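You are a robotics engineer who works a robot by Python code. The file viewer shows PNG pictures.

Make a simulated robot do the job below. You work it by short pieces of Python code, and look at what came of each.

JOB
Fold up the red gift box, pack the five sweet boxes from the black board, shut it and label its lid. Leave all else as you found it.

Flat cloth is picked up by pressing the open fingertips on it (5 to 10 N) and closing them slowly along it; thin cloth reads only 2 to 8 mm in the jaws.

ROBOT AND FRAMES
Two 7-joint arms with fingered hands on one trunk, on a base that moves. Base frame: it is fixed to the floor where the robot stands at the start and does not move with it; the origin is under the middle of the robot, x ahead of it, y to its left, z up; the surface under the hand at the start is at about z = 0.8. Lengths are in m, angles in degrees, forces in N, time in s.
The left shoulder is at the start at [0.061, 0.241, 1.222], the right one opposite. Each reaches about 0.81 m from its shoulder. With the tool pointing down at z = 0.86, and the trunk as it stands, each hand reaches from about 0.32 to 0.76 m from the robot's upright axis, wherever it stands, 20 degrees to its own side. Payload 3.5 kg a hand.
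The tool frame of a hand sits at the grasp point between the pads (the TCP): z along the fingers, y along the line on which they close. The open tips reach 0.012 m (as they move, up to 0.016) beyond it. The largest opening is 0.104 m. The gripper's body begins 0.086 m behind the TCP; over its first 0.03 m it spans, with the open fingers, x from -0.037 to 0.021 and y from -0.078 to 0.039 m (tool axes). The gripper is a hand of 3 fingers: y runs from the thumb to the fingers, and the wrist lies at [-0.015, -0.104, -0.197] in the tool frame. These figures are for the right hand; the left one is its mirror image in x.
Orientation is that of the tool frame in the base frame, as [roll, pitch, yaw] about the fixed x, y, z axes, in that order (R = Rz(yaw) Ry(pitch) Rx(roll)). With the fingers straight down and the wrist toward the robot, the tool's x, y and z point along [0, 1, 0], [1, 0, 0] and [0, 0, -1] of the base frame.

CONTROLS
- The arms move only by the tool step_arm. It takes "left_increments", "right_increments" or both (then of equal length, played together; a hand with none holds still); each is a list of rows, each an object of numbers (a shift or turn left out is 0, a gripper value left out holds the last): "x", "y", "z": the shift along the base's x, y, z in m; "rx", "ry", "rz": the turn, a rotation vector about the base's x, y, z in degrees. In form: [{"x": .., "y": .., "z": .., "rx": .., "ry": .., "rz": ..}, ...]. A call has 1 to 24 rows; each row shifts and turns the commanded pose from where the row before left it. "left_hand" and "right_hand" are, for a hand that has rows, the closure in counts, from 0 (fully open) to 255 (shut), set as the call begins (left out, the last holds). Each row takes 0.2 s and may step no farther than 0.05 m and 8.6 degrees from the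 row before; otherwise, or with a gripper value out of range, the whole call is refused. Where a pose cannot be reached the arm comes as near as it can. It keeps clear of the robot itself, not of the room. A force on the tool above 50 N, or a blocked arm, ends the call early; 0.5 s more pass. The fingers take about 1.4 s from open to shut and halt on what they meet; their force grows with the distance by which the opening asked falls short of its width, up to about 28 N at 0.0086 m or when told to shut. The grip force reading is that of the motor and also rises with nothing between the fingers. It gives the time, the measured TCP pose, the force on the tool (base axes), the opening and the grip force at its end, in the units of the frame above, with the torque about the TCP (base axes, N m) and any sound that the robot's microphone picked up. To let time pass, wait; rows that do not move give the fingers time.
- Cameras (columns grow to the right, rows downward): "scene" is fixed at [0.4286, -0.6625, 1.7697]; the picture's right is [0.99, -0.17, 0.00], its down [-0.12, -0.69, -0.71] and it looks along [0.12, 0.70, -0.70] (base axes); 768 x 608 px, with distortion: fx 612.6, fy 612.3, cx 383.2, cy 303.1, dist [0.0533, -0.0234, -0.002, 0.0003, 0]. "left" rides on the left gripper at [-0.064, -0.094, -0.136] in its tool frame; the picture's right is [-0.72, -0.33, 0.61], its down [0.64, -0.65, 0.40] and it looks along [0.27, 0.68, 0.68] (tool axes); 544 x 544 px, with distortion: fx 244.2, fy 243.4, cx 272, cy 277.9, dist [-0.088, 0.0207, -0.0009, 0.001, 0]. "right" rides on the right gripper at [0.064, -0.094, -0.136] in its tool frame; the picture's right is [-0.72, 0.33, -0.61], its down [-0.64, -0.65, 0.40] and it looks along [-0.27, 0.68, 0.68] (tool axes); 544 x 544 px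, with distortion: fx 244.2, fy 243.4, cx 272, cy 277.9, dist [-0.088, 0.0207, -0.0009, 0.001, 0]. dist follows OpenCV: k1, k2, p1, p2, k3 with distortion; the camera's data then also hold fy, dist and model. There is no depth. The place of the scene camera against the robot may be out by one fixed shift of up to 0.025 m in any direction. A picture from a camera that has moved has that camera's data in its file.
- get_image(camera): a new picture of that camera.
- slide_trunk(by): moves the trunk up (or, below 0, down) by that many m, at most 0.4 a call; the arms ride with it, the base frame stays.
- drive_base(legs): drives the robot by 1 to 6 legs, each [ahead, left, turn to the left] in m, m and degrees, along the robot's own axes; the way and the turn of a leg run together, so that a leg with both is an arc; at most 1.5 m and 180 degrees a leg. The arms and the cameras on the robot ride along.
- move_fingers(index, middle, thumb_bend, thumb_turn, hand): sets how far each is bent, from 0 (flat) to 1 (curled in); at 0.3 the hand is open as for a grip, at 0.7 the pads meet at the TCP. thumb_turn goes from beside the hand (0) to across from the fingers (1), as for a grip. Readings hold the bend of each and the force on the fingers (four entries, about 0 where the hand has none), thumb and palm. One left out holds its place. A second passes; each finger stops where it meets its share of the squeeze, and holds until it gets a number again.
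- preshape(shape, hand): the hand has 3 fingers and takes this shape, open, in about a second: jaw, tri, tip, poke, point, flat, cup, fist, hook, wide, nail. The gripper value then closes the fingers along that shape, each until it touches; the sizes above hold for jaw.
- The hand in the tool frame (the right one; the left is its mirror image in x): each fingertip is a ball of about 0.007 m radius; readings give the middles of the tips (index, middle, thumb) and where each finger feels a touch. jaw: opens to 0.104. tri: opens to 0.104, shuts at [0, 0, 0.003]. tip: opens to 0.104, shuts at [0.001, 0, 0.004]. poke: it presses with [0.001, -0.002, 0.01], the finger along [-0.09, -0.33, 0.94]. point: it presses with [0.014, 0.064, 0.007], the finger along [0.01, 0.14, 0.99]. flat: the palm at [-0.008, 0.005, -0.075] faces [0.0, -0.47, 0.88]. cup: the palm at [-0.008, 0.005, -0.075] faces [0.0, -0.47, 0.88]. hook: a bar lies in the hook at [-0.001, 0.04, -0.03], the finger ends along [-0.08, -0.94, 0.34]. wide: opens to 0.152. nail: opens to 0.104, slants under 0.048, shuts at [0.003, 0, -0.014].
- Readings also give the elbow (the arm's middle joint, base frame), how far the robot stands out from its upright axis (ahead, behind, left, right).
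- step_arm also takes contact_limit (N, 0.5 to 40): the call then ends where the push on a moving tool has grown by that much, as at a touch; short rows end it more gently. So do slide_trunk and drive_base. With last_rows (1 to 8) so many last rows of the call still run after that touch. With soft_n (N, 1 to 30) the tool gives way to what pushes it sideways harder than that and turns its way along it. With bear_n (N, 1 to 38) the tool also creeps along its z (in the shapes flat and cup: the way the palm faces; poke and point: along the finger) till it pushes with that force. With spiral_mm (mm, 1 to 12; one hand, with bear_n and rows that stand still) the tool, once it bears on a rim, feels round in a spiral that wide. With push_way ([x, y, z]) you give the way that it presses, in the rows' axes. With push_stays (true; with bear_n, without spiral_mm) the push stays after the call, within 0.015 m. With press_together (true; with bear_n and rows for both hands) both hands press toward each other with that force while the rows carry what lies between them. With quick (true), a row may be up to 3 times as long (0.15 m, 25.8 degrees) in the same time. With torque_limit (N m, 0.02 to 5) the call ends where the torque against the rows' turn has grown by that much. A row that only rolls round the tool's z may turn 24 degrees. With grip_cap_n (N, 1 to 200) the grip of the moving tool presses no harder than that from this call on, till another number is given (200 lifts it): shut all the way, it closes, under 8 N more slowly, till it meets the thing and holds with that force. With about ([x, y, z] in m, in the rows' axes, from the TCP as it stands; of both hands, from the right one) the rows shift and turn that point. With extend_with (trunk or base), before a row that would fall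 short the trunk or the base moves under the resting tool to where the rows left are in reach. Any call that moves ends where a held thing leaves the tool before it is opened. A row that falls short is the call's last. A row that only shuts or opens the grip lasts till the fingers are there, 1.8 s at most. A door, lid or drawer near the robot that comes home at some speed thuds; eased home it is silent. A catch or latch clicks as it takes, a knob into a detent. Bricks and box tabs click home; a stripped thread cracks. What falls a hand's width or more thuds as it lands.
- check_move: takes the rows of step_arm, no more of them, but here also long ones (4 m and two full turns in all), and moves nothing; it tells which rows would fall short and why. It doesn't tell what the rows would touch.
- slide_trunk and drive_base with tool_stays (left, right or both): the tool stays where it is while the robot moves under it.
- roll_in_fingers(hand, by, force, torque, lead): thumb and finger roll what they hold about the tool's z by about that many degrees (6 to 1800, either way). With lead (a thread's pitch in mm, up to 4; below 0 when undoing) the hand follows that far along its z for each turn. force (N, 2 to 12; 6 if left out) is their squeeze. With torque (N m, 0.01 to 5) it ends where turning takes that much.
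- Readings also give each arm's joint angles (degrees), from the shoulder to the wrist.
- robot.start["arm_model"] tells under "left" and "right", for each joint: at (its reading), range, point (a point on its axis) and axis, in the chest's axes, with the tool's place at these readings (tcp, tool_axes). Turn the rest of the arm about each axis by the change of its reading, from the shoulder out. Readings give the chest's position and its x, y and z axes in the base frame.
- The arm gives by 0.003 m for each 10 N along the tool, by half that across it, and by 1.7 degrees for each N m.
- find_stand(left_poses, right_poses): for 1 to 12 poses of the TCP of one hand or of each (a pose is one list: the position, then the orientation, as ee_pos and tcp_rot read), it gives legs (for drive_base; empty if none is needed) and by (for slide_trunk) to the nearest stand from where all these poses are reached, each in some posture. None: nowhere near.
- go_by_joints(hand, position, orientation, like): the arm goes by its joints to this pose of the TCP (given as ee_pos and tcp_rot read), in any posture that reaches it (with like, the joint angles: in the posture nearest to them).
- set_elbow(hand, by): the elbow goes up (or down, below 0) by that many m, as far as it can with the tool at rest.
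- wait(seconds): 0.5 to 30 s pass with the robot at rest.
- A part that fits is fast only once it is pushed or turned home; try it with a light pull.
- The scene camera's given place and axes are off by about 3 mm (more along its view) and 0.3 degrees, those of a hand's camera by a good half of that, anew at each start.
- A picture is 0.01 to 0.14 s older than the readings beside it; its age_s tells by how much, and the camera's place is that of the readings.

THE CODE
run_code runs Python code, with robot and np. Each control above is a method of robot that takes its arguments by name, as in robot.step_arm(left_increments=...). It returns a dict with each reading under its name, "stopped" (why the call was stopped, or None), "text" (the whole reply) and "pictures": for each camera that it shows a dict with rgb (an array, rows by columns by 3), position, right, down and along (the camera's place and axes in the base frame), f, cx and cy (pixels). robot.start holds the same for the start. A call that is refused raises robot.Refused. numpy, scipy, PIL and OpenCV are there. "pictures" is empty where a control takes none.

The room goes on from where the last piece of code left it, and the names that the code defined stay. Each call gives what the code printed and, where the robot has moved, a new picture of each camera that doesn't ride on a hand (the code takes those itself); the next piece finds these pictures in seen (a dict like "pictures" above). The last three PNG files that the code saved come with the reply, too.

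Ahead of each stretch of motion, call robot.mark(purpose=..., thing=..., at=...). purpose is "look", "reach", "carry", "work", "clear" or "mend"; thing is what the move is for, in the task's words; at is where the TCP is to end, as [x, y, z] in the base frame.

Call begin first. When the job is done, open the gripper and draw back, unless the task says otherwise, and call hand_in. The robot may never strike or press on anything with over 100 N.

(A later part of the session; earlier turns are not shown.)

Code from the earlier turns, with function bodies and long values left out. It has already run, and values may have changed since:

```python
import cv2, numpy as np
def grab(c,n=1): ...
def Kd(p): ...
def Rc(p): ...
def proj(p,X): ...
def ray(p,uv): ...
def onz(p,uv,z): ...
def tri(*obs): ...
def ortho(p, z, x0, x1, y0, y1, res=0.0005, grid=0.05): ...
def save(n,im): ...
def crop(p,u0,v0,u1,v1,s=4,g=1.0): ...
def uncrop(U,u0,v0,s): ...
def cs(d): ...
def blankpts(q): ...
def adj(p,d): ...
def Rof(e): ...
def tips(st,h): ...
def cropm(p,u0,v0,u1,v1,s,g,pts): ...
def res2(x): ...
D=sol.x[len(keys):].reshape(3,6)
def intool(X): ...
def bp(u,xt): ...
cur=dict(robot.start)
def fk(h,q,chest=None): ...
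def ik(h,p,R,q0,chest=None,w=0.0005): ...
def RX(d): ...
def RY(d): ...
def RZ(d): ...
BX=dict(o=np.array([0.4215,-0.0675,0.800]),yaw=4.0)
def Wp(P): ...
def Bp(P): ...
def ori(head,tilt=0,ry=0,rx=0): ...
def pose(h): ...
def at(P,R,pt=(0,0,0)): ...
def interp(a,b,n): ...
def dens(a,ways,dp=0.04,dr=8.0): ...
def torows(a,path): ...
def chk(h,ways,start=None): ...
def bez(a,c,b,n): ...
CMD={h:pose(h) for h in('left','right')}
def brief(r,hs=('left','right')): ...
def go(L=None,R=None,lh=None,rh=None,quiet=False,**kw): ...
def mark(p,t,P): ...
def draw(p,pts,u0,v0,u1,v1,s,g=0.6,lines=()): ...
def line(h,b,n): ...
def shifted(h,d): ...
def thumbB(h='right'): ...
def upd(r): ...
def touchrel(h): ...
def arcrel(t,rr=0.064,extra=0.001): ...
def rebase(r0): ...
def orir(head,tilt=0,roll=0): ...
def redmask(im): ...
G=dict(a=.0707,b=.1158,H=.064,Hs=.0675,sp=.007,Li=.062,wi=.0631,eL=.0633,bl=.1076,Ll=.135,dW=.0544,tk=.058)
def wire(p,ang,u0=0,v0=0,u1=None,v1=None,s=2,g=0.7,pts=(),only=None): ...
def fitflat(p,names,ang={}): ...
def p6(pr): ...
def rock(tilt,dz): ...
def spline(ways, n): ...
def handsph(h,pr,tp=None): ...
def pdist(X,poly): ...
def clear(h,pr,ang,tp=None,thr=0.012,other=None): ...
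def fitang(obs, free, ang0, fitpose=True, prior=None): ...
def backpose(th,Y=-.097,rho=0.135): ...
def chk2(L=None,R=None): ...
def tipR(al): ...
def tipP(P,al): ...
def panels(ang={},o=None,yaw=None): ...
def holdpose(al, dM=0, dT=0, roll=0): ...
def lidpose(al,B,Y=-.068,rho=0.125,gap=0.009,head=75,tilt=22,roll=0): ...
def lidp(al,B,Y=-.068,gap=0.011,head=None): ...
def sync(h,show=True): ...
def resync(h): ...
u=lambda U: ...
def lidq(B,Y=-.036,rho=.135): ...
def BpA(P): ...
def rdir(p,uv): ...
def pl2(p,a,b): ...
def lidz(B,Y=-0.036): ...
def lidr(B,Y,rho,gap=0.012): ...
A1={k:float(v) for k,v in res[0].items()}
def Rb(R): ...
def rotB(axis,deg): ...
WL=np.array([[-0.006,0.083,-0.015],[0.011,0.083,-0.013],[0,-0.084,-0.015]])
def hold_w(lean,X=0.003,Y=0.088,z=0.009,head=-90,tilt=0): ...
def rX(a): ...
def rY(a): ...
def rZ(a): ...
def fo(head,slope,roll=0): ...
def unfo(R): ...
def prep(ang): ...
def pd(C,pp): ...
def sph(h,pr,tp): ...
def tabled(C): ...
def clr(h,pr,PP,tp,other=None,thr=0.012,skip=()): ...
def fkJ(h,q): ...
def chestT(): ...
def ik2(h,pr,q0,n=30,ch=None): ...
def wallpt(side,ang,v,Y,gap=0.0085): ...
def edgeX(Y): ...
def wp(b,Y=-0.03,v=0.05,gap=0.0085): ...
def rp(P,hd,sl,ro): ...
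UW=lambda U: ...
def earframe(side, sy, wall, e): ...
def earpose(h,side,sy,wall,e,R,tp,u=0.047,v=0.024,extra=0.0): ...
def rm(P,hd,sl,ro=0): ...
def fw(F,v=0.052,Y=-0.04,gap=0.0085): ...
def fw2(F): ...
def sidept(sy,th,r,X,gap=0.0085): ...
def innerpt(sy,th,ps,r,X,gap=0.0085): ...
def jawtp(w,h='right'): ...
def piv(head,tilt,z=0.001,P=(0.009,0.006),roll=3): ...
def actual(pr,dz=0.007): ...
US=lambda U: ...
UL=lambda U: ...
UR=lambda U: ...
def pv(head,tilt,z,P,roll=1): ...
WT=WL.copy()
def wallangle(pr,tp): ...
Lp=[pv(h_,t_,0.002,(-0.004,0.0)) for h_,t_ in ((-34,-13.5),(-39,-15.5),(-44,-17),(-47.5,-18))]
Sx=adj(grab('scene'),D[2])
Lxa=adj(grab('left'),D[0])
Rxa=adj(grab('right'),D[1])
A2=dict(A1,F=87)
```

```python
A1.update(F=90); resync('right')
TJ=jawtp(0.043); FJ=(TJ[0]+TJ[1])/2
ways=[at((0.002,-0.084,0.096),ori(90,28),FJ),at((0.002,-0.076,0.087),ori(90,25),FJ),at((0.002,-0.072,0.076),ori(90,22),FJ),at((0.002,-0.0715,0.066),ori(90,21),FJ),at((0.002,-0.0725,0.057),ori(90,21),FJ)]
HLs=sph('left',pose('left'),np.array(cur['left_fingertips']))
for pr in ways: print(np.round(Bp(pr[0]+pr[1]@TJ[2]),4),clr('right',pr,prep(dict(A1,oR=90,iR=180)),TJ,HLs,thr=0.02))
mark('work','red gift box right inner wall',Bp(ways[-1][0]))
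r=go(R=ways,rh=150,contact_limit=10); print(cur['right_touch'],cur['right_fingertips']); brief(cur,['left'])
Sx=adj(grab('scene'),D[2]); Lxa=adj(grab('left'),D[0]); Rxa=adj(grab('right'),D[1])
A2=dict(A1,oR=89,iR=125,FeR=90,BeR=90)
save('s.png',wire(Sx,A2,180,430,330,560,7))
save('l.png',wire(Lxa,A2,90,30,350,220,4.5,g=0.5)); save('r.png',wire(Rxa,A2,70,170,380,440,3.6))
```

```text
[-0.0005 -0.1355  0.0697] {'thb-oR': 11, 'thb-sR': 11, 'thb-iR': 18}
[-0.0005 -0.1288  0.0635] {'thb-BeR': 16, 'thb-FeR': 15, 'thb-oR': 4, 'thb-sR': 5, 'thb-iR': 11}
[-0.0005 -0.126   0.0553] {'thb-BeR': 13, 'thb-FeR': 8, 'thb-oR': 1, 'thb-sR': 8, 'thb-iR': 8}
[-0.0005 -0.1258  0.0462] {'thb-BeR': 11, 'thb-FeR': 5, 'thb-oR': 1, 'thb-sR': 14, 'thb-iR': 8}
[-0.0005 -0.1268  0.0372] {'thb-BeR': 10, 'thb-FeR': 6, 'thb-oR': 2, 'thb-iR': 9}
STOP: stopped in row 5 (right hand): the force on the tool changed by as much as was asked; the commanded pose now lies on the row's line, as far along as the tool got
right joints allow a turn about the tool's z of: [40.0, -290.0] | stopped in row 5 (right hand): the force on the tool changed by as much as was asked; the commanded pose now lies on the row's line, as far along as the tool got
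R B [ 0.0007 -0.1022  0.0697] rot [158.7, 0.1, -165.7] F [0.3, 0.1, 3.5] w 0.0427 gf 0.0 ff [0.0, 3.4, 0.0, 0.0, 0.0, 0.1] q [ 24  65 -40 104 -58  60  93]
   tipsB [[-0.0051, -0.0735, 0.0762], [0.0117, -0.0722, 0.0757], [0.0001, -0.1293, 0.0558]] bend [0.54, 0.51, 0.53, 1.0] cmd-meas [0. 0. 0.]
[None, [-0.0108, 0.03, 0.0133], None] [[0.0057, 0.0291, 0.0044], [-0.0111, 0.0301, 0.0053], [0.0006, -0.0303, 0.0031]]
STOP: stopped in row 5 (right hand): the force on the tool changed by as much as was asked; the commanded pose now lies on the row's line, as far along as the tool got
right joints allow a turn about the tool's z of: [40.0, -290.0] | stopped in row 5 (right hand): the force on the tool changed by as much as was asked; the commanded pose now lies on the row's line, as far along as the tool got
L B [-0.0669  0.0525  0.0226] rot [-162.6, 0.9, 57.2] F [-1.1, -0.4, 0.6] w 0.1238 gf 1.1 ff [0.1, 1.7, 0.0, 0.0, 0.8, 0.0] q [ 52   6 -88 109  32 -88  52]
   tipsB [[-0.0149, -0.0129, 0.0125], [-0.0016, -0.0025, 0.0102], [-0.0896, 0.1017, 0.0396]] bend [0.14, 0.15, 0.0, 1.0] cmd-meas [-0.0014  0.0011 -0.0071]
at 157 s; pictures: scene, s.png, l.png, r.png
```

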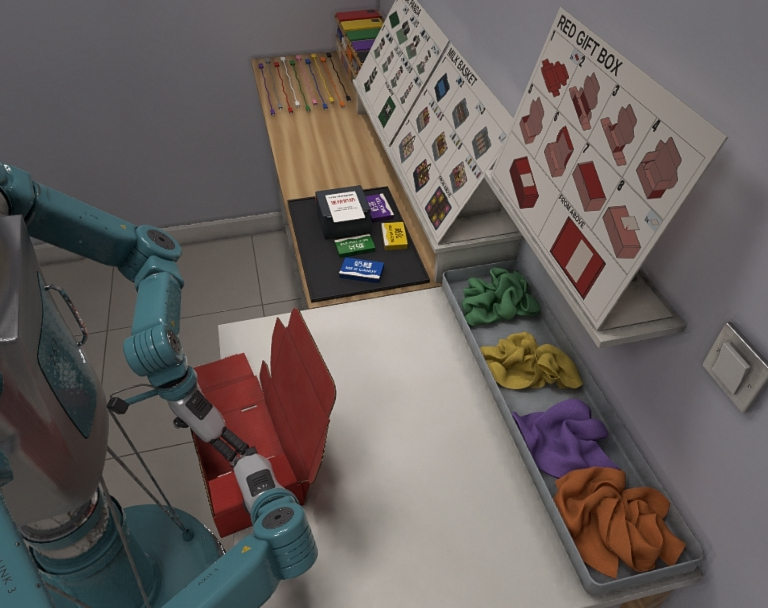

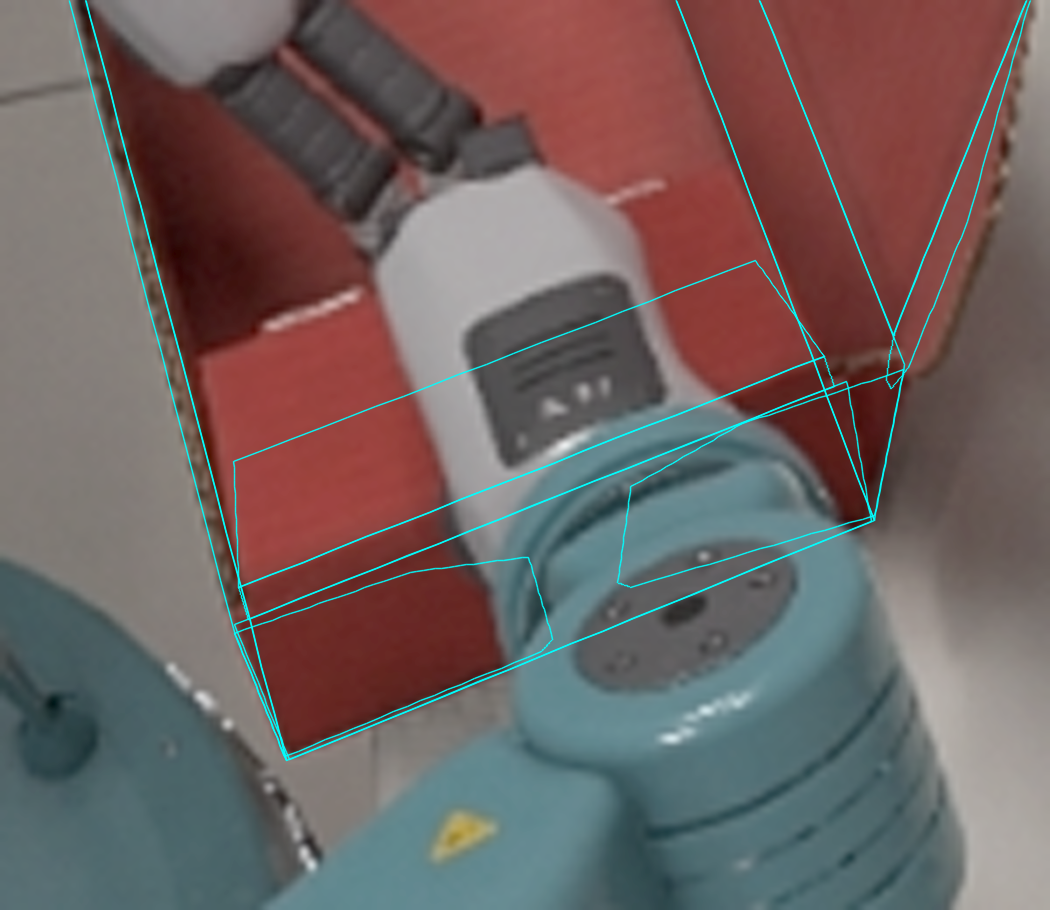

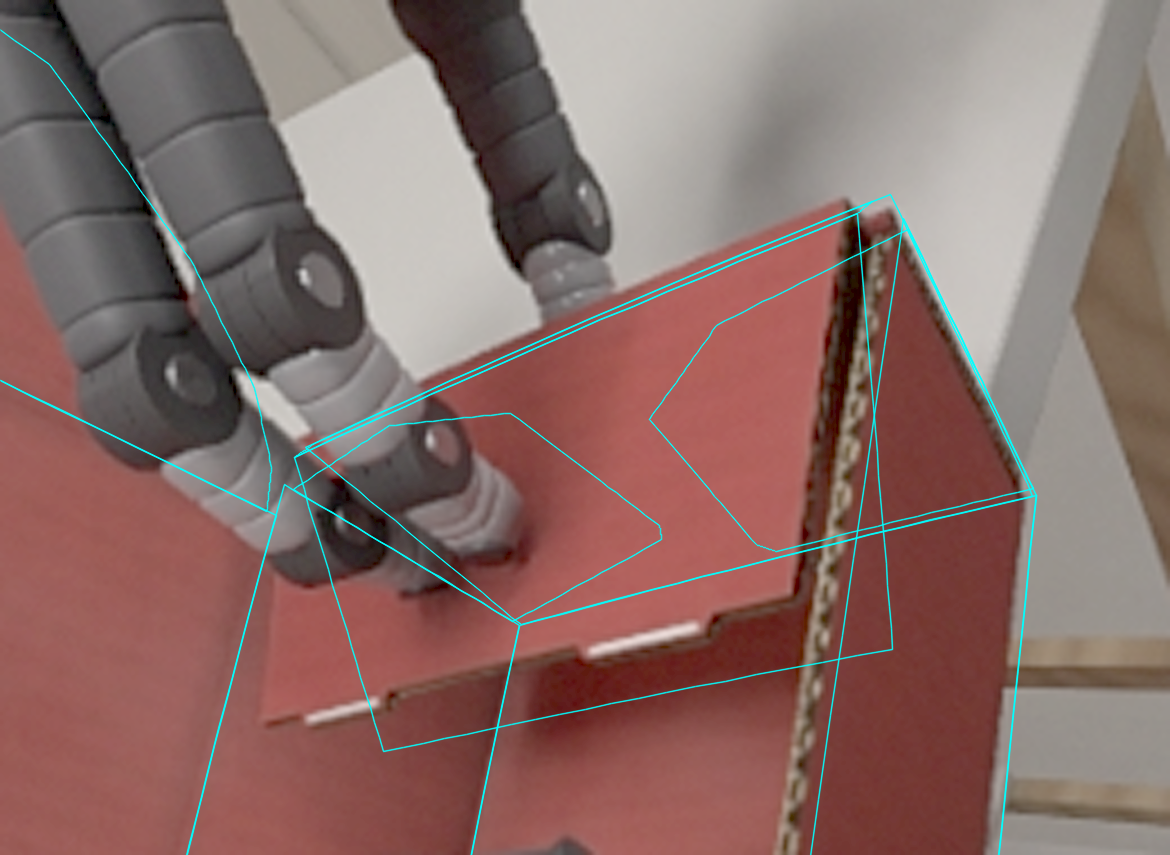

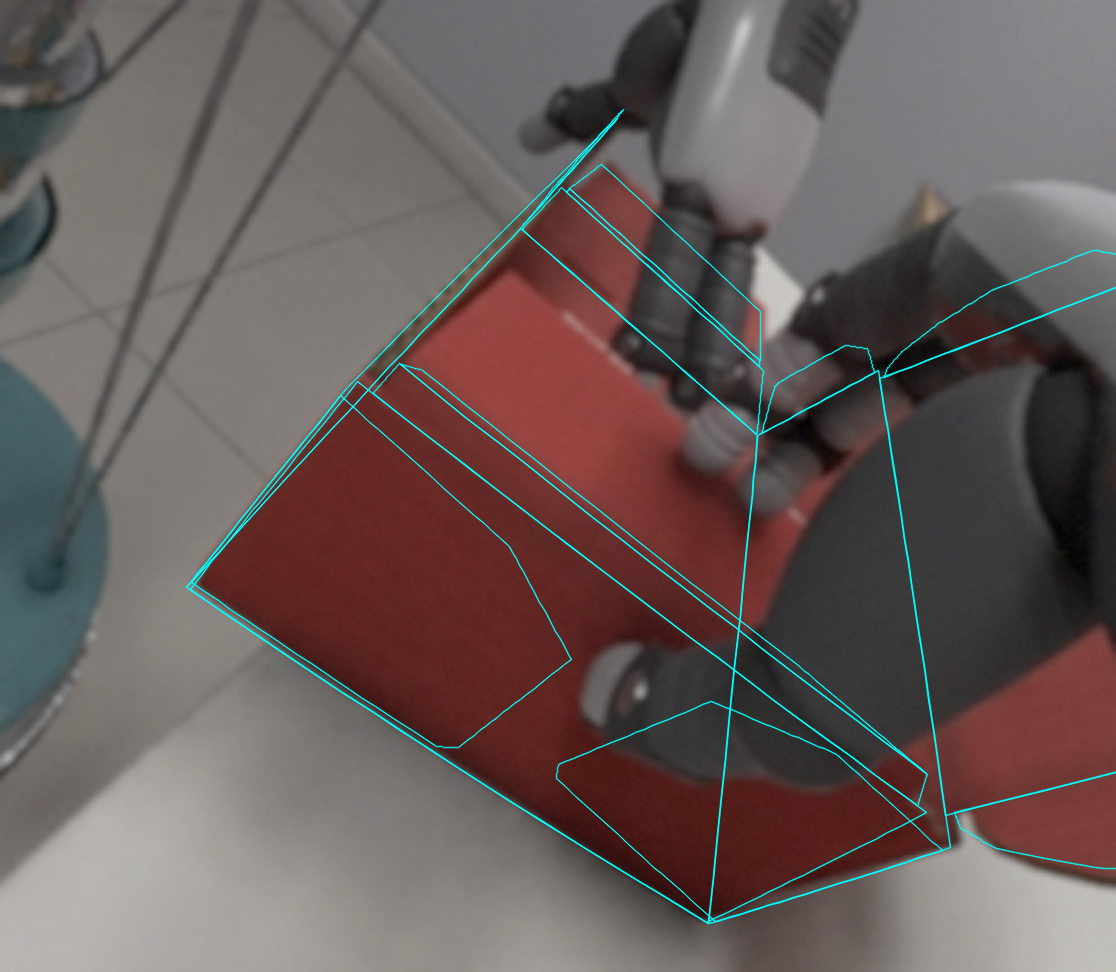

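```python
def avg(c,n=6):
    ps=[robot.get_image(camera=c)['pictures'][c] for _ in range(n)]
    p=dict(ps[0]); p['rgb']=np.mean([q['rgb'].astype(float) for q in ps],0).round().astype(np.uint8); return p
Sg=grab('scene',6); Lg=grab('left',6); Rg=grab('right',6)
save('s.png',crop(Sg,270,460,325,515,20,0.5))
save('l.png',crop(Lg,250,60,320,180,9,0.45))
save('r.png',crop(Rg,110,220,220,330,10,0.5))
```

```text
at 157 s; pictures: s.png, l.png, r.png
```

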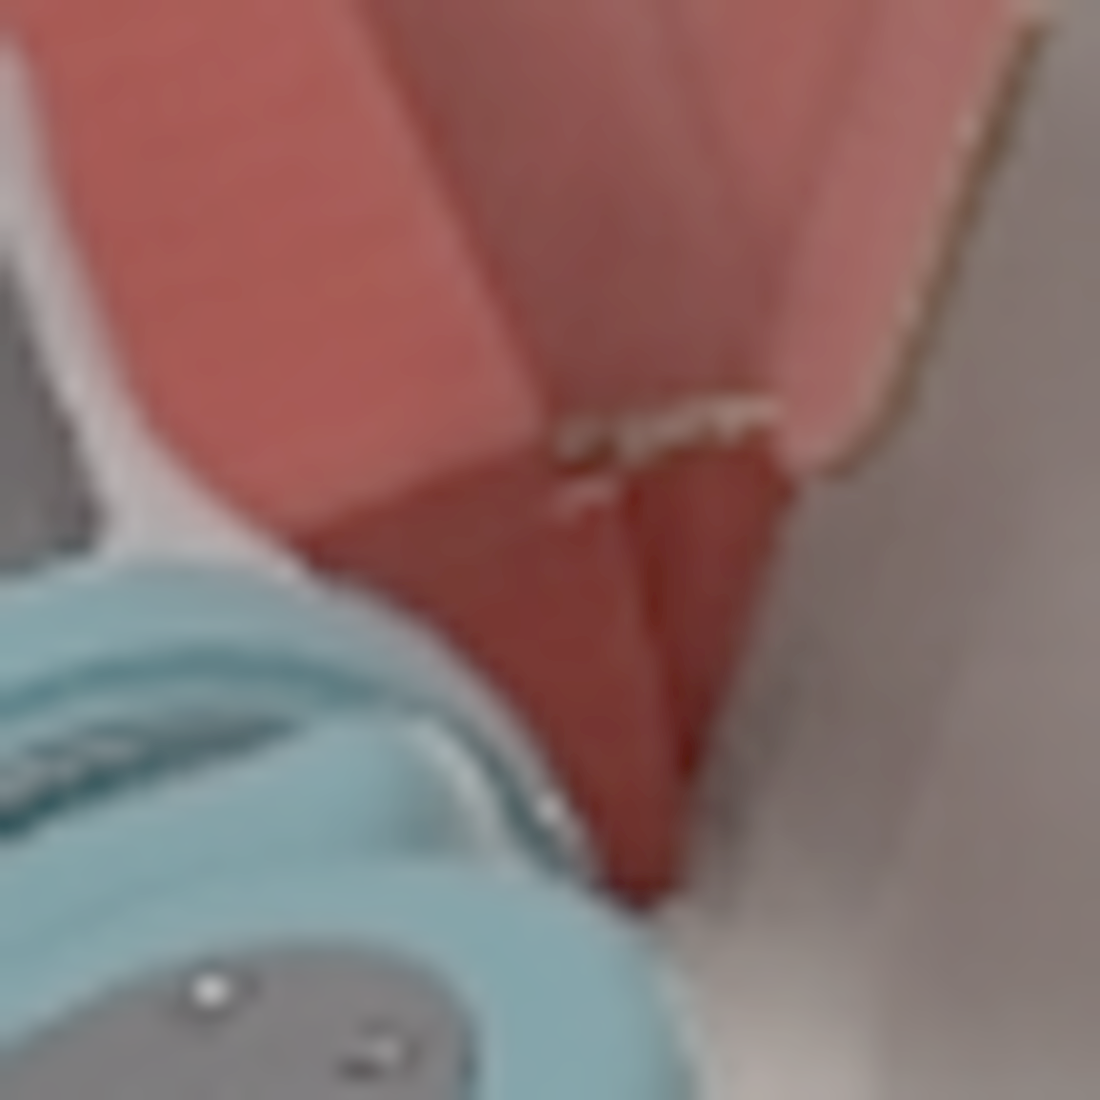

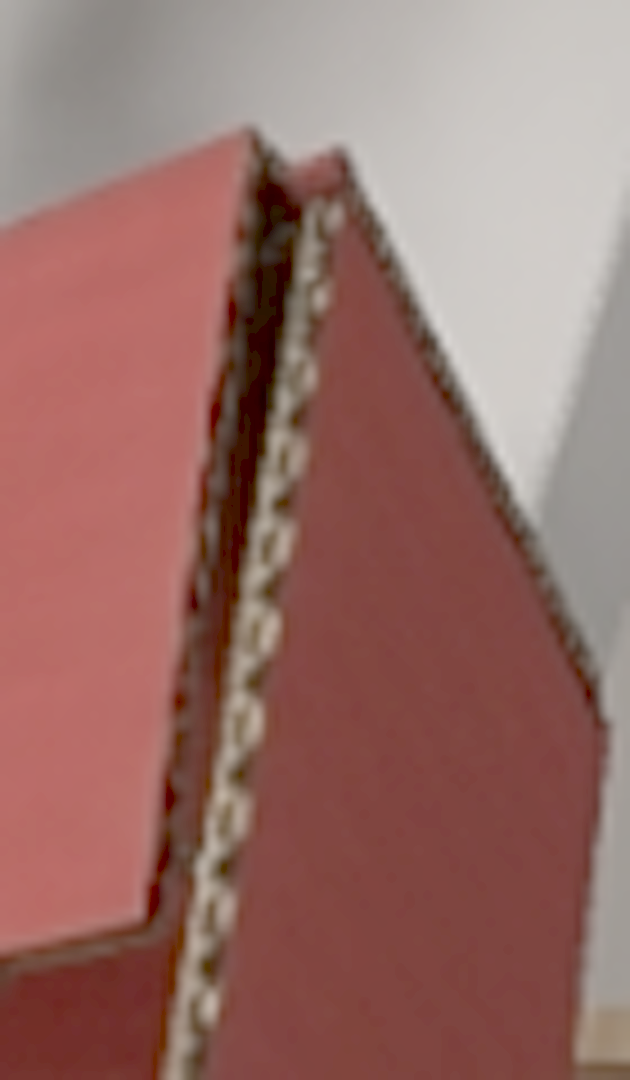

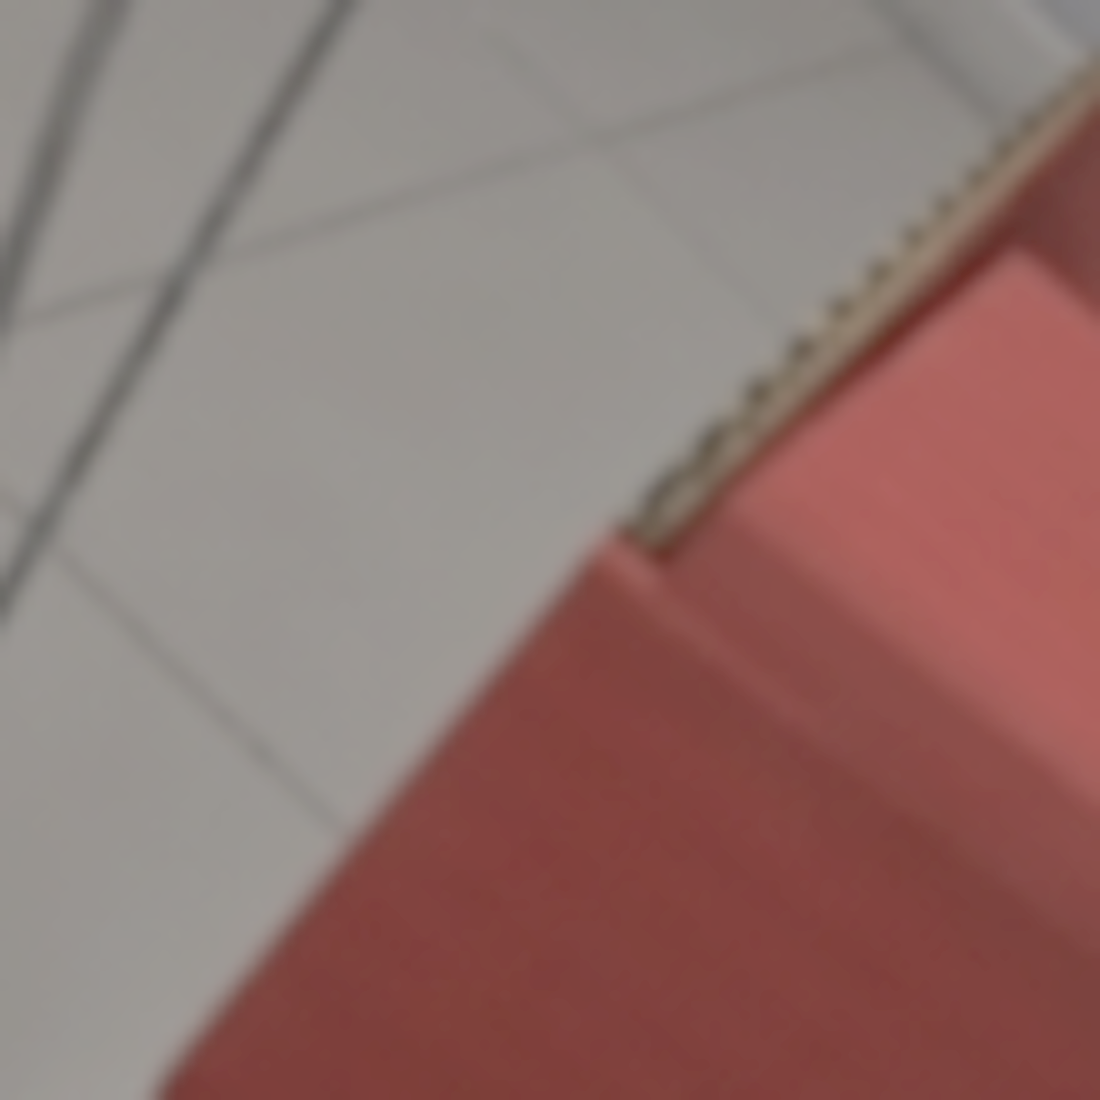

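```python
resync('right'); resync('left'); print(np.round(Bp(CMD['left'][0]+CMD['left'][1]@WL[1]),4))
TJ=jawtp(0.036); FJ=(TJ[0]+TJ[1])/2
ways=[at((0.002,y_,z_),ori(90,21),FJ) for y_,z_ in ((-0.079,0.0815),(-0.0835,0.0805),(-0.0845,0.073),(-0.084,0.065),(-0.0845,0.057))]
print([np.round(Bp(pr[0]+pr[1]@TJ[2]),4) for pr in ways])
r=go(R=ways,rh=167,contact_limit=10); print(cur['right_touch'],cur['right_fingertips'])
Sx=adj(grab('scene'),D[2]); Lxa=adj(grab('left'),D[0]); Rxa=adj(grab('right'),D[1])
A2=dict(A1,oR=85,iR=138,FeR=90,BeR=90)
save('s.png',crop(Sx,180,430,330,560,7,0.7))
save('l.png',wire(Lxa,A2,90,30,350,220,4.5,g=0.5)); save('r.png',crop(Rxa,70,170,380,440,3.6,0.6))
```

```text
[-0.0018 -0.0013  0.0086]
[array([-0.0005, -0.1268,  0.0642]), array([-0.0005, -0.1313,  0.0632]), array([-0.0005, -0.1323,  0.0557]), array([-0.0005, -0.1318,  0.0477]), array([-0.0005, -0.1323,  0.0397])]
STOP: stopped in row 3 (left hand): the held thing left the tool; the commanded pose is now the measured one
right joints allow a turn about the tool's z of: [40.0, -290.0] | stopped in row 3 (left hand): the held thing left the tool; the commanded pose is now the measured one
R B [ 0.0004 -0.1053  0.0767] rot [159.4, -0.3, -165.8] F [1.5, -1.3, 1.6] w 0.0256 gf 8.6 ff [1.9, 0.1, 0.1, 0.0, 0.1, 0.0] q [ 25  66 -40 105 -58  60  94]
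   tipsB [[-0.0061, -0.0889, 0.0796], [0.0114, -0.0858, 0.081], [-0.0009, -0.1172, 0.0704]] bend [0.64, 0.6, 0.61, 1.0] cmd-meas [0. 0. 0.]
[[0.01, 0.016, 0.0099], None, None] [[0.0065, 0.0164, 0.0031], [-0.011, 0.0198, 0.0028], [0.0012, -0.0133, 0.0017]]
at 158 s; pictures: scene, s.png, l.png, r.png
```

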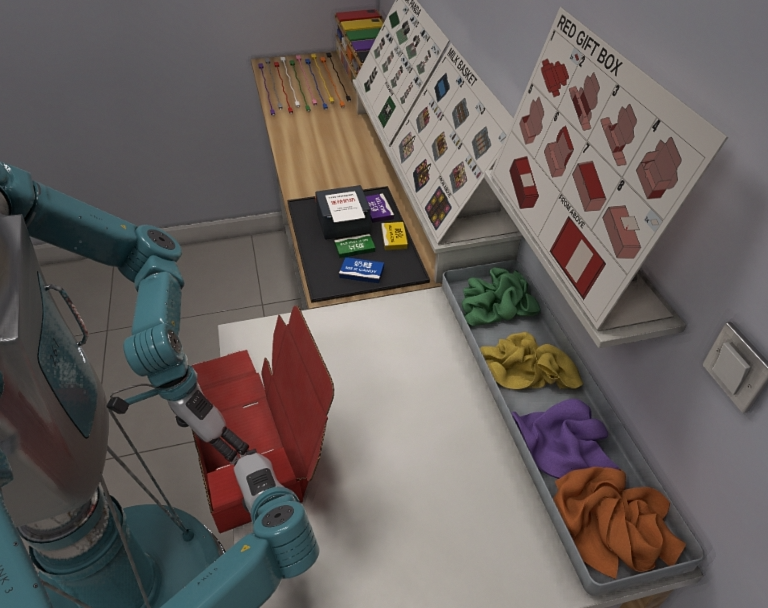

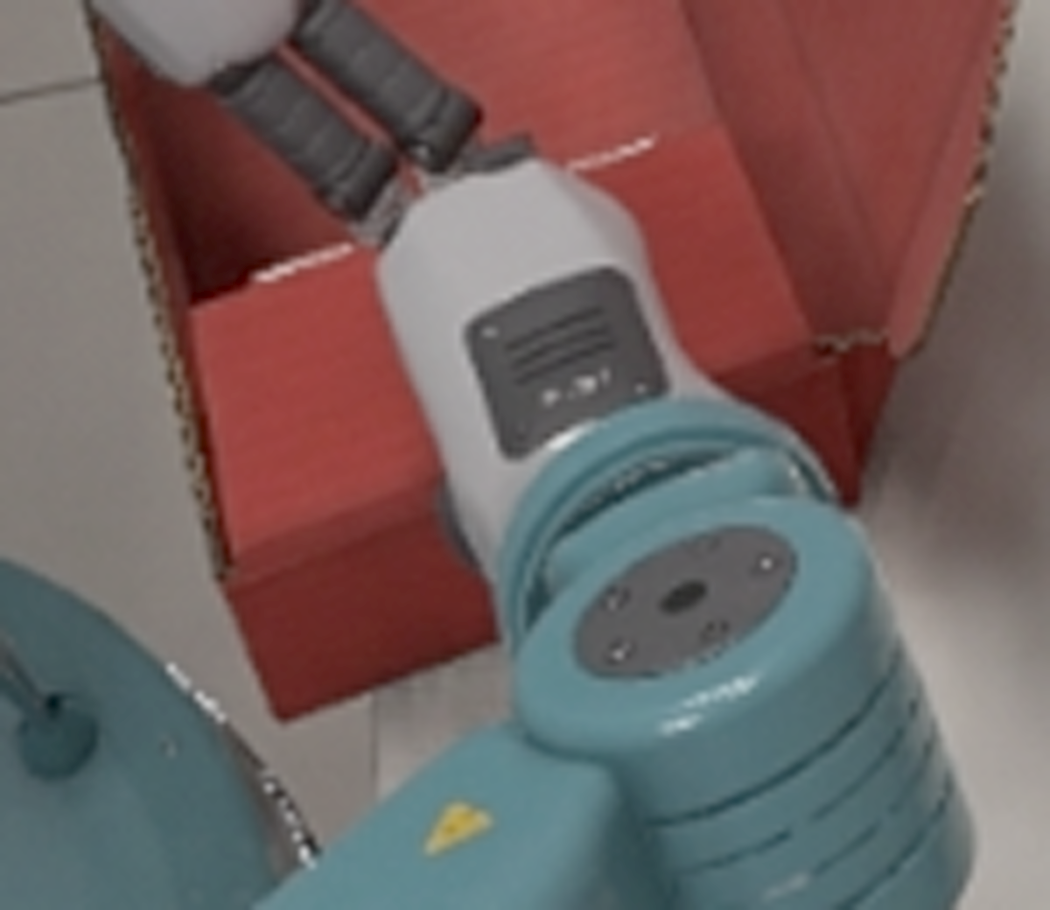

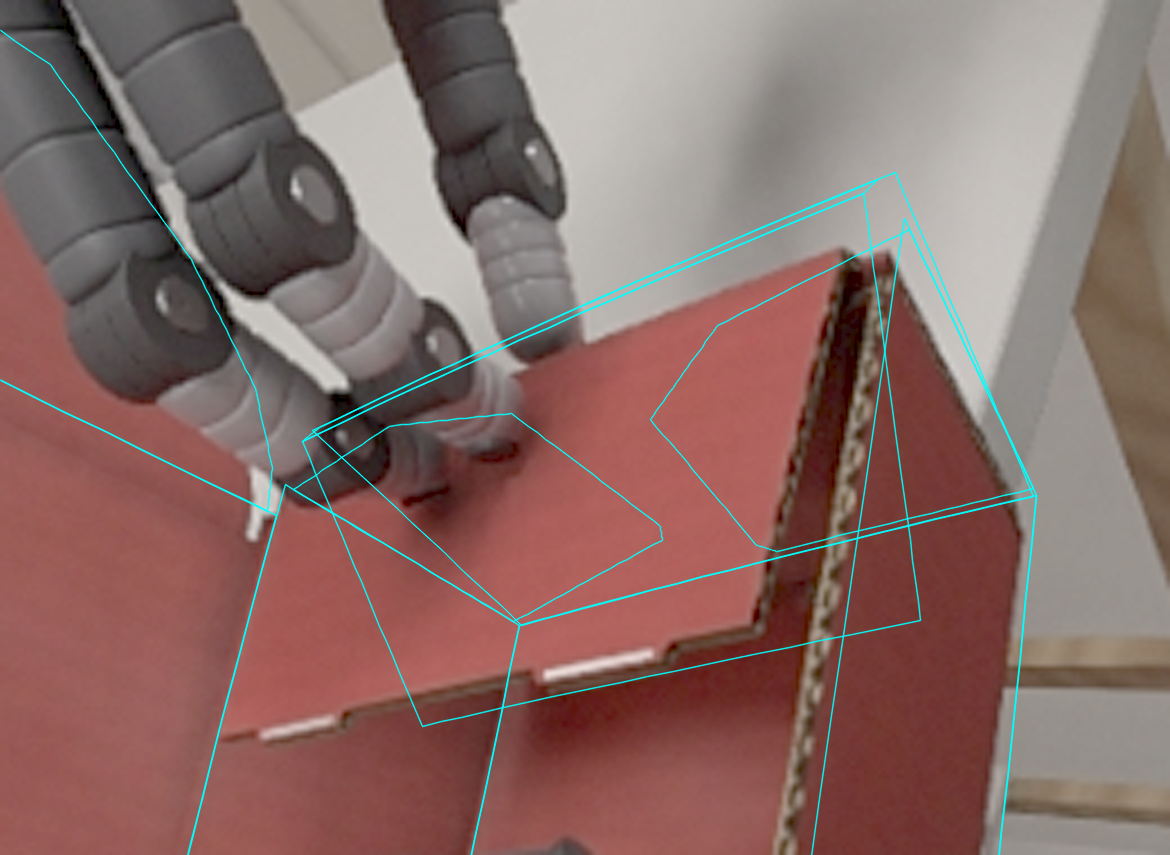

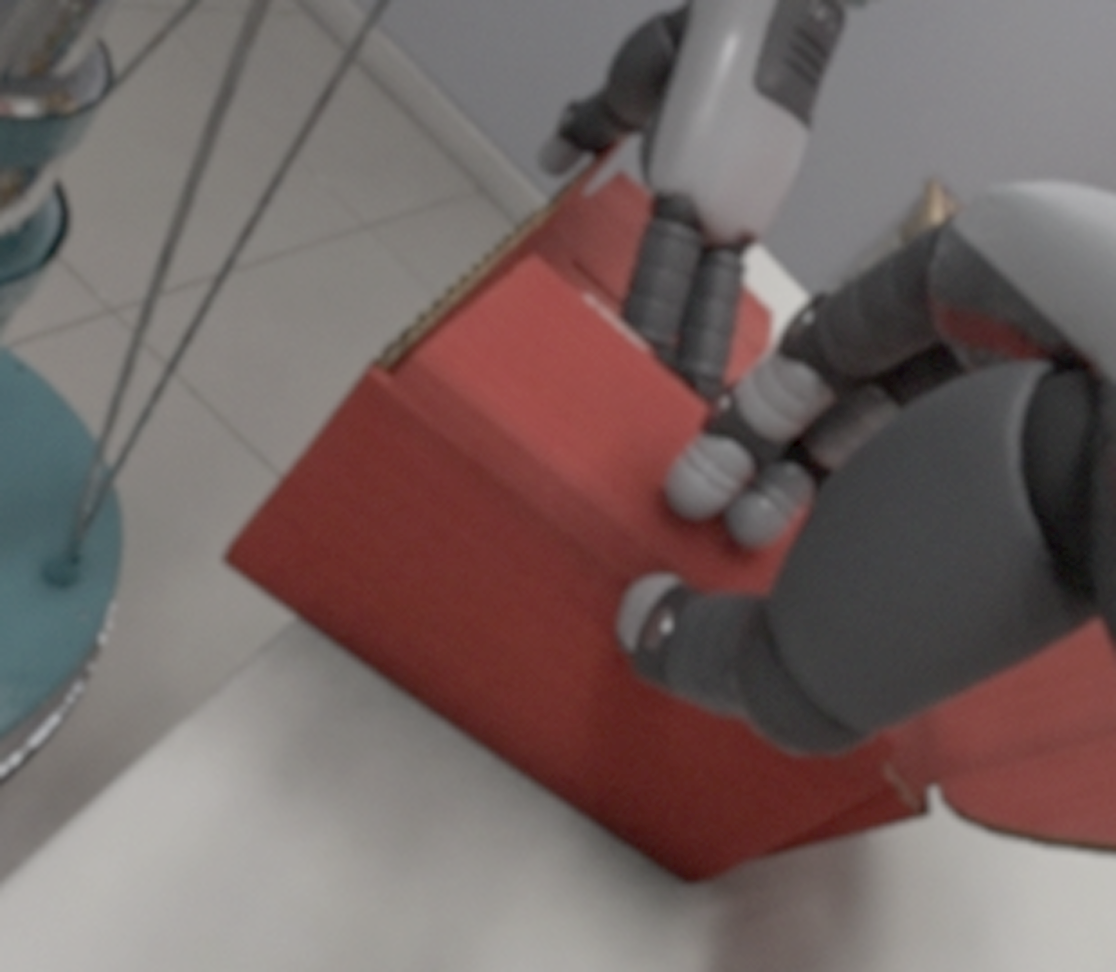

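```python
print(G); print(A1); print(BX)
Sx=adj(grab('scene'),D[2]); Lxa=adj(grab('left'),D[0]); Rxa=adj(grab('right'),D[1])
save('s.png',wire(Sx,A1,300,200,768,560,2.5,1.0))
save('l.png',wire(Lxa,A1,0,0,544,544,2,1.0))
save('r.png',wire(Rxa,A1,0,0,544,544,2,1.0))
```

```text
{'a': 0.0707, 'b': 0.1158, 'H': 0.064, 'Hs': 0.0675, 'sp': 0.007, 'Li': 0.062, 'wi': 0.0631, 'eL': 0.0633, 'bl': 0.1076, 'Ll': 0.135, 'dW': 0.0544, 'tk': 0.058}
{'B': 78, 'lid': -8, 'BeL': -7.196533845249238, 'BeR': 92, 'dR': 31.630675418457074, 'dL': -5.133955901316612, 'tuck': -1.5523950987676836, 'F': 90, 'FeR': 92, 'FeL': -2, 'oR': 85, 'iR': 66}
{'o': array([ 0.2905, -0.0515,  0.8005]), 'yaw': 14.2}
at 158 s; pictures: s.png, l.png, r.png
```

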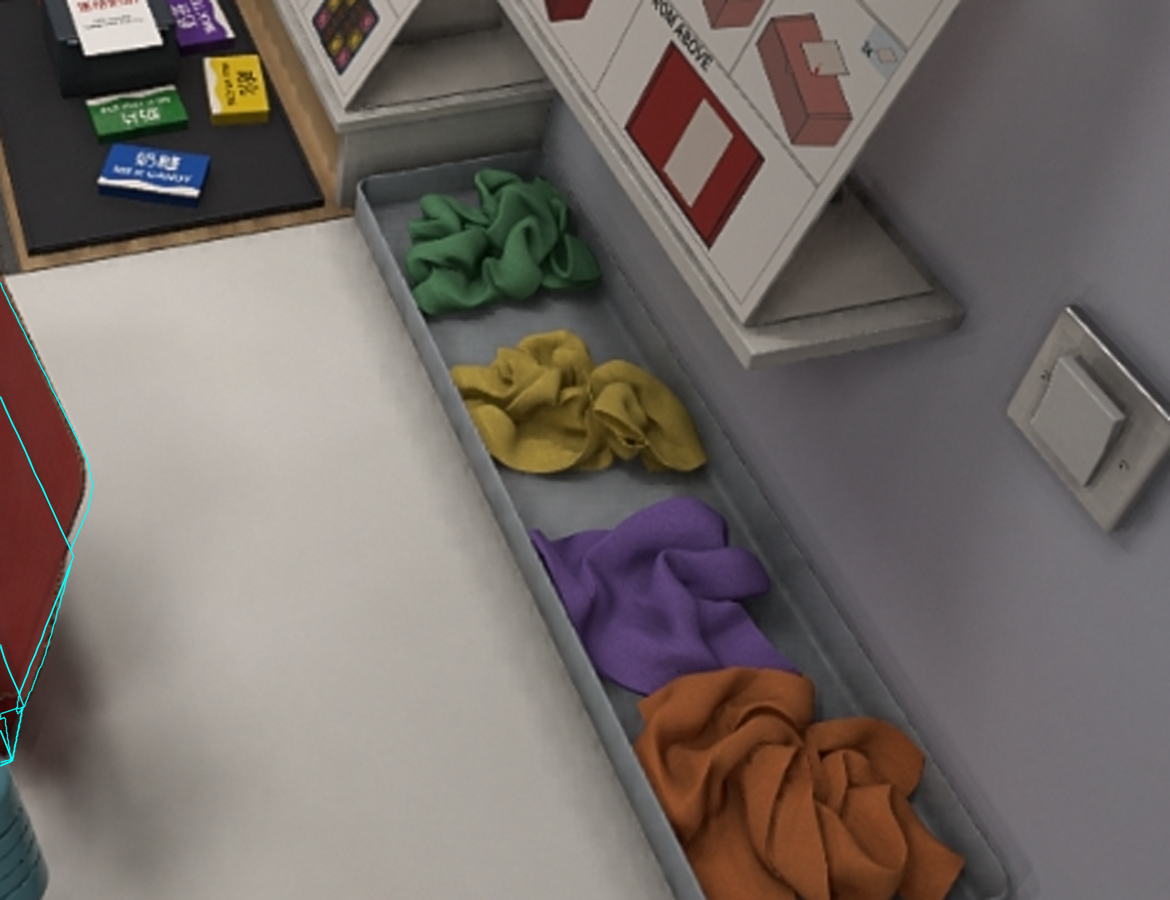

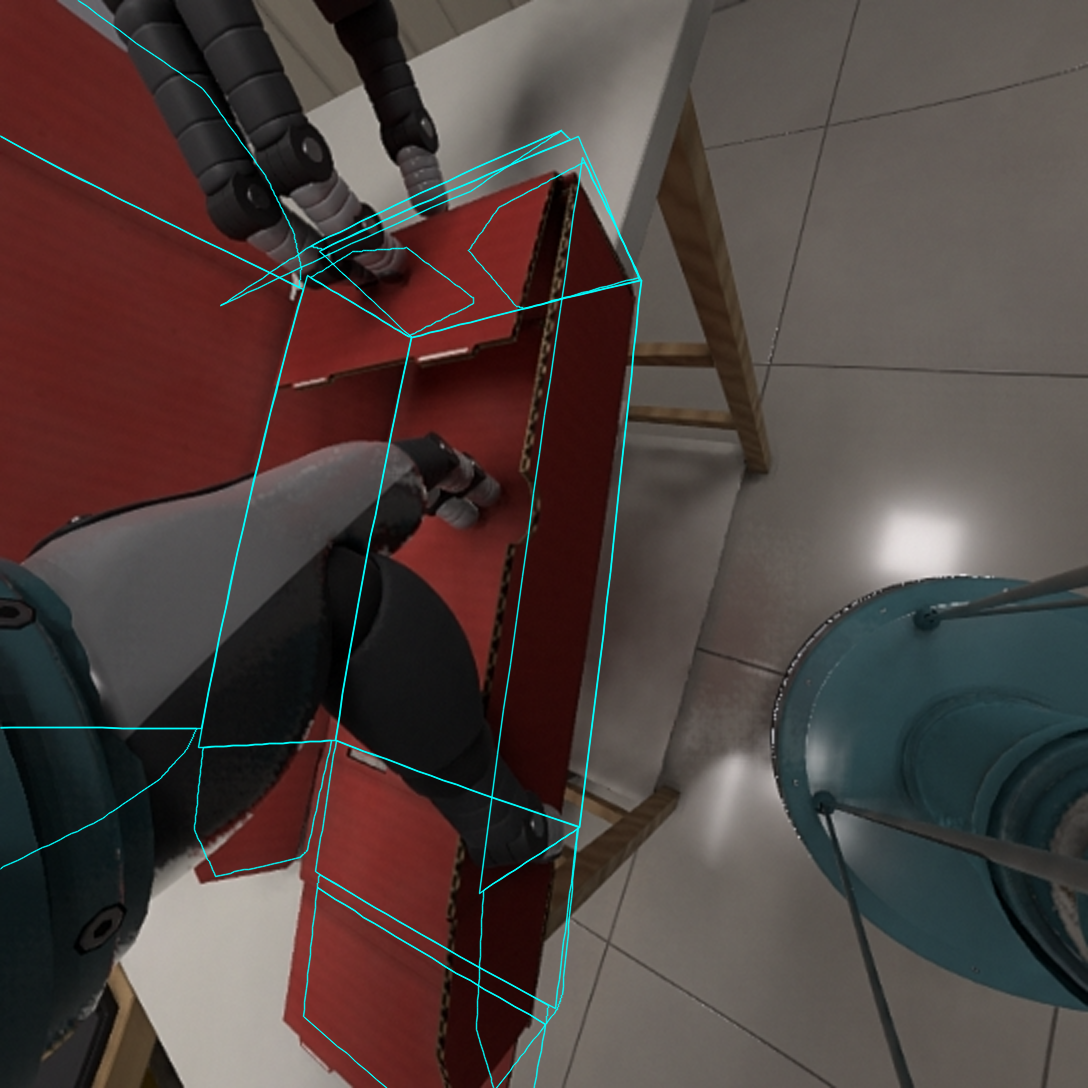

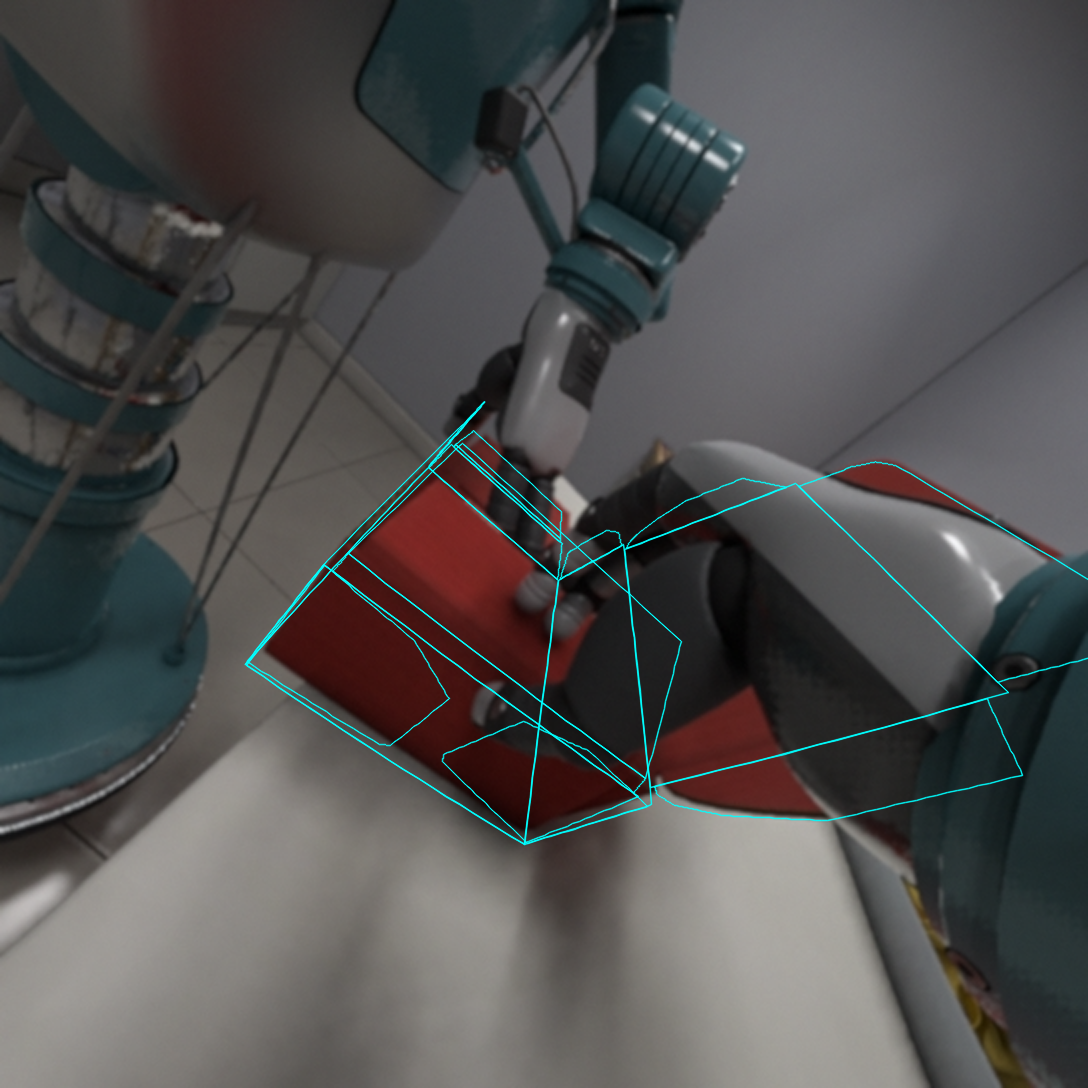

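```python
Sx=adj(grab('scene',4),D[2]); Lxa=adj(grab('left',4),D[0]); Rxa=adj(grab('right',4),D[1])
save('s.png',crop(Sx,100,260,360,540,4,0.7))
save('l.png',crop(Lxa,120,60,340,280,5,0.6))
save('r.png',crop(Rxa,110,190,400,440,4,0.6))
P=panels(A1)
for k,v in P.items(): print(k,[tuple(np.round(Bp(x),3)) for x in v][:8])
brief(cur)
```

```text
base [(np.float64(0.071), np.float64(0.116), np.float64(0.001)), (np.float64(0.071), np.float64(-0.116), np.float64(0.001)), (np.float64(-0.071), np.float64(-0.116), np.float64(0.001)), (np.float64(-0.071), np.float64(0.116), np.float64(0.001))]
B [(np.float64(0.071), np.float64(0.116), np.float64(0.001)), (np.float64(0.084), np.float64(0.116), np.float64(0.064)), (np.float64(0.084), np.float64(-0.116), np.float64(0.064)), (np.float64(0.071), np.float64(-0.116), np.float64(0.001))]
BeL [(np.float64(0.071), np.float64(0.116), np.float64(0.003)), (np.float64(0.078), np.float64(0.175), np.float64(0.002)), (np.float64(0.08), np.float64(0.179), np.float64(0.005)), (np.float64(0.088), np.float64(0.179), np.float64(0.044)), (np.float64(0.088), np.float64(0.154), np.float64(0.057)), (np.float64(0.084), np.float64(0.116), np.float64(0.062))]
BeR [(np.float64(0.071), np.float64(-0.116), np.float64(0.003)), (np.float64(0.012), np.float64(-0.114), np.float64(0.016)), (np.float64(0.01), np.float64(-0.114), np.float64(0.02)), (np.float64(0.018), np.float64(-0.114), np.float64(0.058)), (np.float64(0.045), np.float64(-0.114), np.float64(0.066)), (np.float64(0.084), np.float64(-0.116), np.float64(0.062))]
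F [(np.float64(-0.071), np.float64(0.116), np.float64(0.001)), (np.float64(-0.071), np.float64(0.116), np.float64(0.065)), (np.float64(-0.071), np.float64(-0.116), np.float64(0.065)), (np.float64(-0.071), np.float64(-0.116), np.float64(0.001))]
FeL [(np.float64(-0.071), np.float64(0.116), np.float64(0.003)), (np.float64(-0.073), np.float64(0.176), np.float64(0.003)), (np.float64(-0.073), np.float64(0.179), np.float64(0.007)), (np.float64(-0.073), np.float64(0.179), np.float64(0.046)), (np.float64(-0.072), np.float64(0.154), np.float64(0.059)), (np.float64(-0.071), np.float64(0.116), np.float64(0.063))]
FeR [(np.float64(-0.071), np.float64(-0.116), np.float64(0.003)), (np.float64(-0.011), np.float64(-0.114), np.float64(0.003)), (np.float64(-0.007), np.float64(-0.114), np.float64(0.007)), (np.float64(-0.007), np.float64(-0.114), np.float64(0.046)), (np.float64(-0.032), np.float64(-0.114), np.float64(0.059)), (np.float64(-0.071), np.float64(-0.116), np.float64(0.063))]
lid [(np.float64(0.084), np.float64(0.108), np.float64(0.064)), (np.float64(0.13), np.float64(0.108), np.float64(0.191)), (np.float64(0.13), np.float64(-0.108), np.float64(0.191)), (np.float64(0.084), np.float64(-0.108), np.float64(0.064))]
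dL [(np.float64(0.085), np.float64(0.108), np.float64(0.066)), (np.float64(0.086), np.float64(0.117), np.float64(0.067)), (np.float64(0.09), np.float64(0.13), np.float64(0.074)), (np.float64(0.097), np.float64(0.145), np.float64(0.091)), (np.float64(0.109), np.float64(0.162), np.float64(0.118)), (np.float64(0.126), np.float64(0.162), np.float64(0.164)), (np.float64(0.128), np.float64(0.108), np.float64(0.184))]
oL [(np.float64(0.07), np.float64(0.116), np.float64(0.001)), (np.float64(0.07), np.float64(0.183), np.float64(0.001)), (np.float64(-0.07), np.float64(0.183), np.float64(0.001)), (np.float64(-0.07), np.float64(0.116), np.float64(0.001))]
sL [(np.float64(0.067), np.float64(0.183), np.float64(0.001)), (np.float64(0.067), np.float64(0.19), np.float64(0.001)), (np.float64(-0.067), np.float64(0.19), np.float64(0.001)), (np.float64(-0.067), np.float64(0.183), np.float64(0.001))]
iL [(np.float64(0.067), np.float64(0.19), np.float64(0.001)), (np.float64(0.063), np.float64(0.252), np.float64(0.001)), (np.float64(-0.063), np.float64(0.252), np.float64(0.001)), (np.float64(-0.067), np.float64(0.19), np.float64(0.001))]
dR [(np.float64(0.085), np.float64(-0.108), np.float64(0.066)), (np.float64(0.081), np.float64(-0.115), np.float64(0.069)), (np.float64(0.077), np.float64(-0.126), np.float64(0.079)), (np.float64(0.076), np.float64(-0.14), np.float64(0.099)), (np.float64(0.077), np.float64(-0.154), np.float64(0.129)), (np.float64(0.094), np.float64(-0.154), np.float64(0.176)), (np.float64(0.128), np.float64(-0.108), np.float64(0.184))]
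oR [(np.float64(0.07), np.float64(-0.116), np.float64(0.001)), (np.float64(0.07), np.float64(-0.122), np.float64(0.068)), (np.float64(-0.07), np.float64(-0.122), np.float64(0.068)), (np.float64(-0.07), np.float64(-0.116), np.float64(0.001))]
sR [(np.float64(0.067), np.float64(-0.122), np.float64(0.068)), (np.float64(0.067), np.float64(-0.118), np.float64(0.075)), (np.float64(-0.067), np.float64(-0.118), np.float64(0.075)), (np.float64(-0.067), np.float64(-0.122), np.float64(0.068))]
iR [(np.float64(0.067), np.float64(-0.118), np.float64(0.075)), (np.float64(0.063), np.float64(-0.064), np.float64(0.105)), (np.float64(-0.063), np.float64(-0.064), np.float64(0.105)), (np.float64(-0.067), np.float64(-0.118), np.float64(0.075))]
tuck [(np.float64(0.13), np.float64(0.102), np.float64(0.191)), (np.float64(0.144), np.float64(0.102), np.float64(0.226)), (np.float64(0.149), np.float64(0.097), np.float64(0.239)), (np.float64(0.151), np.float64(0.082), np.float64(0.245)), (np.float64(0.151), np.float64(-0.082), np.float64(0.245)), (np.float64(0.149), np.float64(-0.097), np.float64(0.239)), (np.float64(0.144), np.float64(-0.102), np.float64(0.226)), (np.float64(0.13), np.float64(-0.102), np.float64(0.191))]
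STOP: stopped in row 3 (left hand): the held thing left the tool; the commanded pose is now the measured one
right joints allow a turn about the tool's z of: [40.0, -290.0] | stopped in row 3 (left hand): the held thing left the tool; the commanded pose is now the measured one
L B [-0.0667  0.053   0.024 ] rot [-162.7, 0.9, 57.1] F [-0.4, -0.2, 0.0] w 0.1221 gf 0.7 ff [0.0, 0.4, 0.1, 0.1, 0.4, 0.1] q [ 52   6 -88 109  32 -88  52]
   tipsB [[-0.0149, -0.0126, 0.0141], [-0.0036, -0.0016, 0.0113], [-0.0817, 0.1047, 0.0408]] bend [0.14, 0.15, 0.02, 1.0] cmd-meas [ 0.001  -0.0002 -0.0019]
R B [ 0.0004 -0.1053  0.0767] rot [159.4, -0.3, -165.8] F [1.5, -1.3, 1.6] w 0.0256 gf 8.6 ff [1.9, 0.1, 0.1, 0.0, 0.1, 0.0] q [ 25  66 -40 105 -58  60  94]
   tipsB [[-0.0061, -0.0889, 0.0796], [0.0114, -0.0858, 0.081], [-0.0009, -0.1172, 0.0704]] bend [0.64, 0.6, 0.61, 1.0] cmd-meas [0. 0. 0.]
at 158 s; pictures: s.png, l.png, r.png
```

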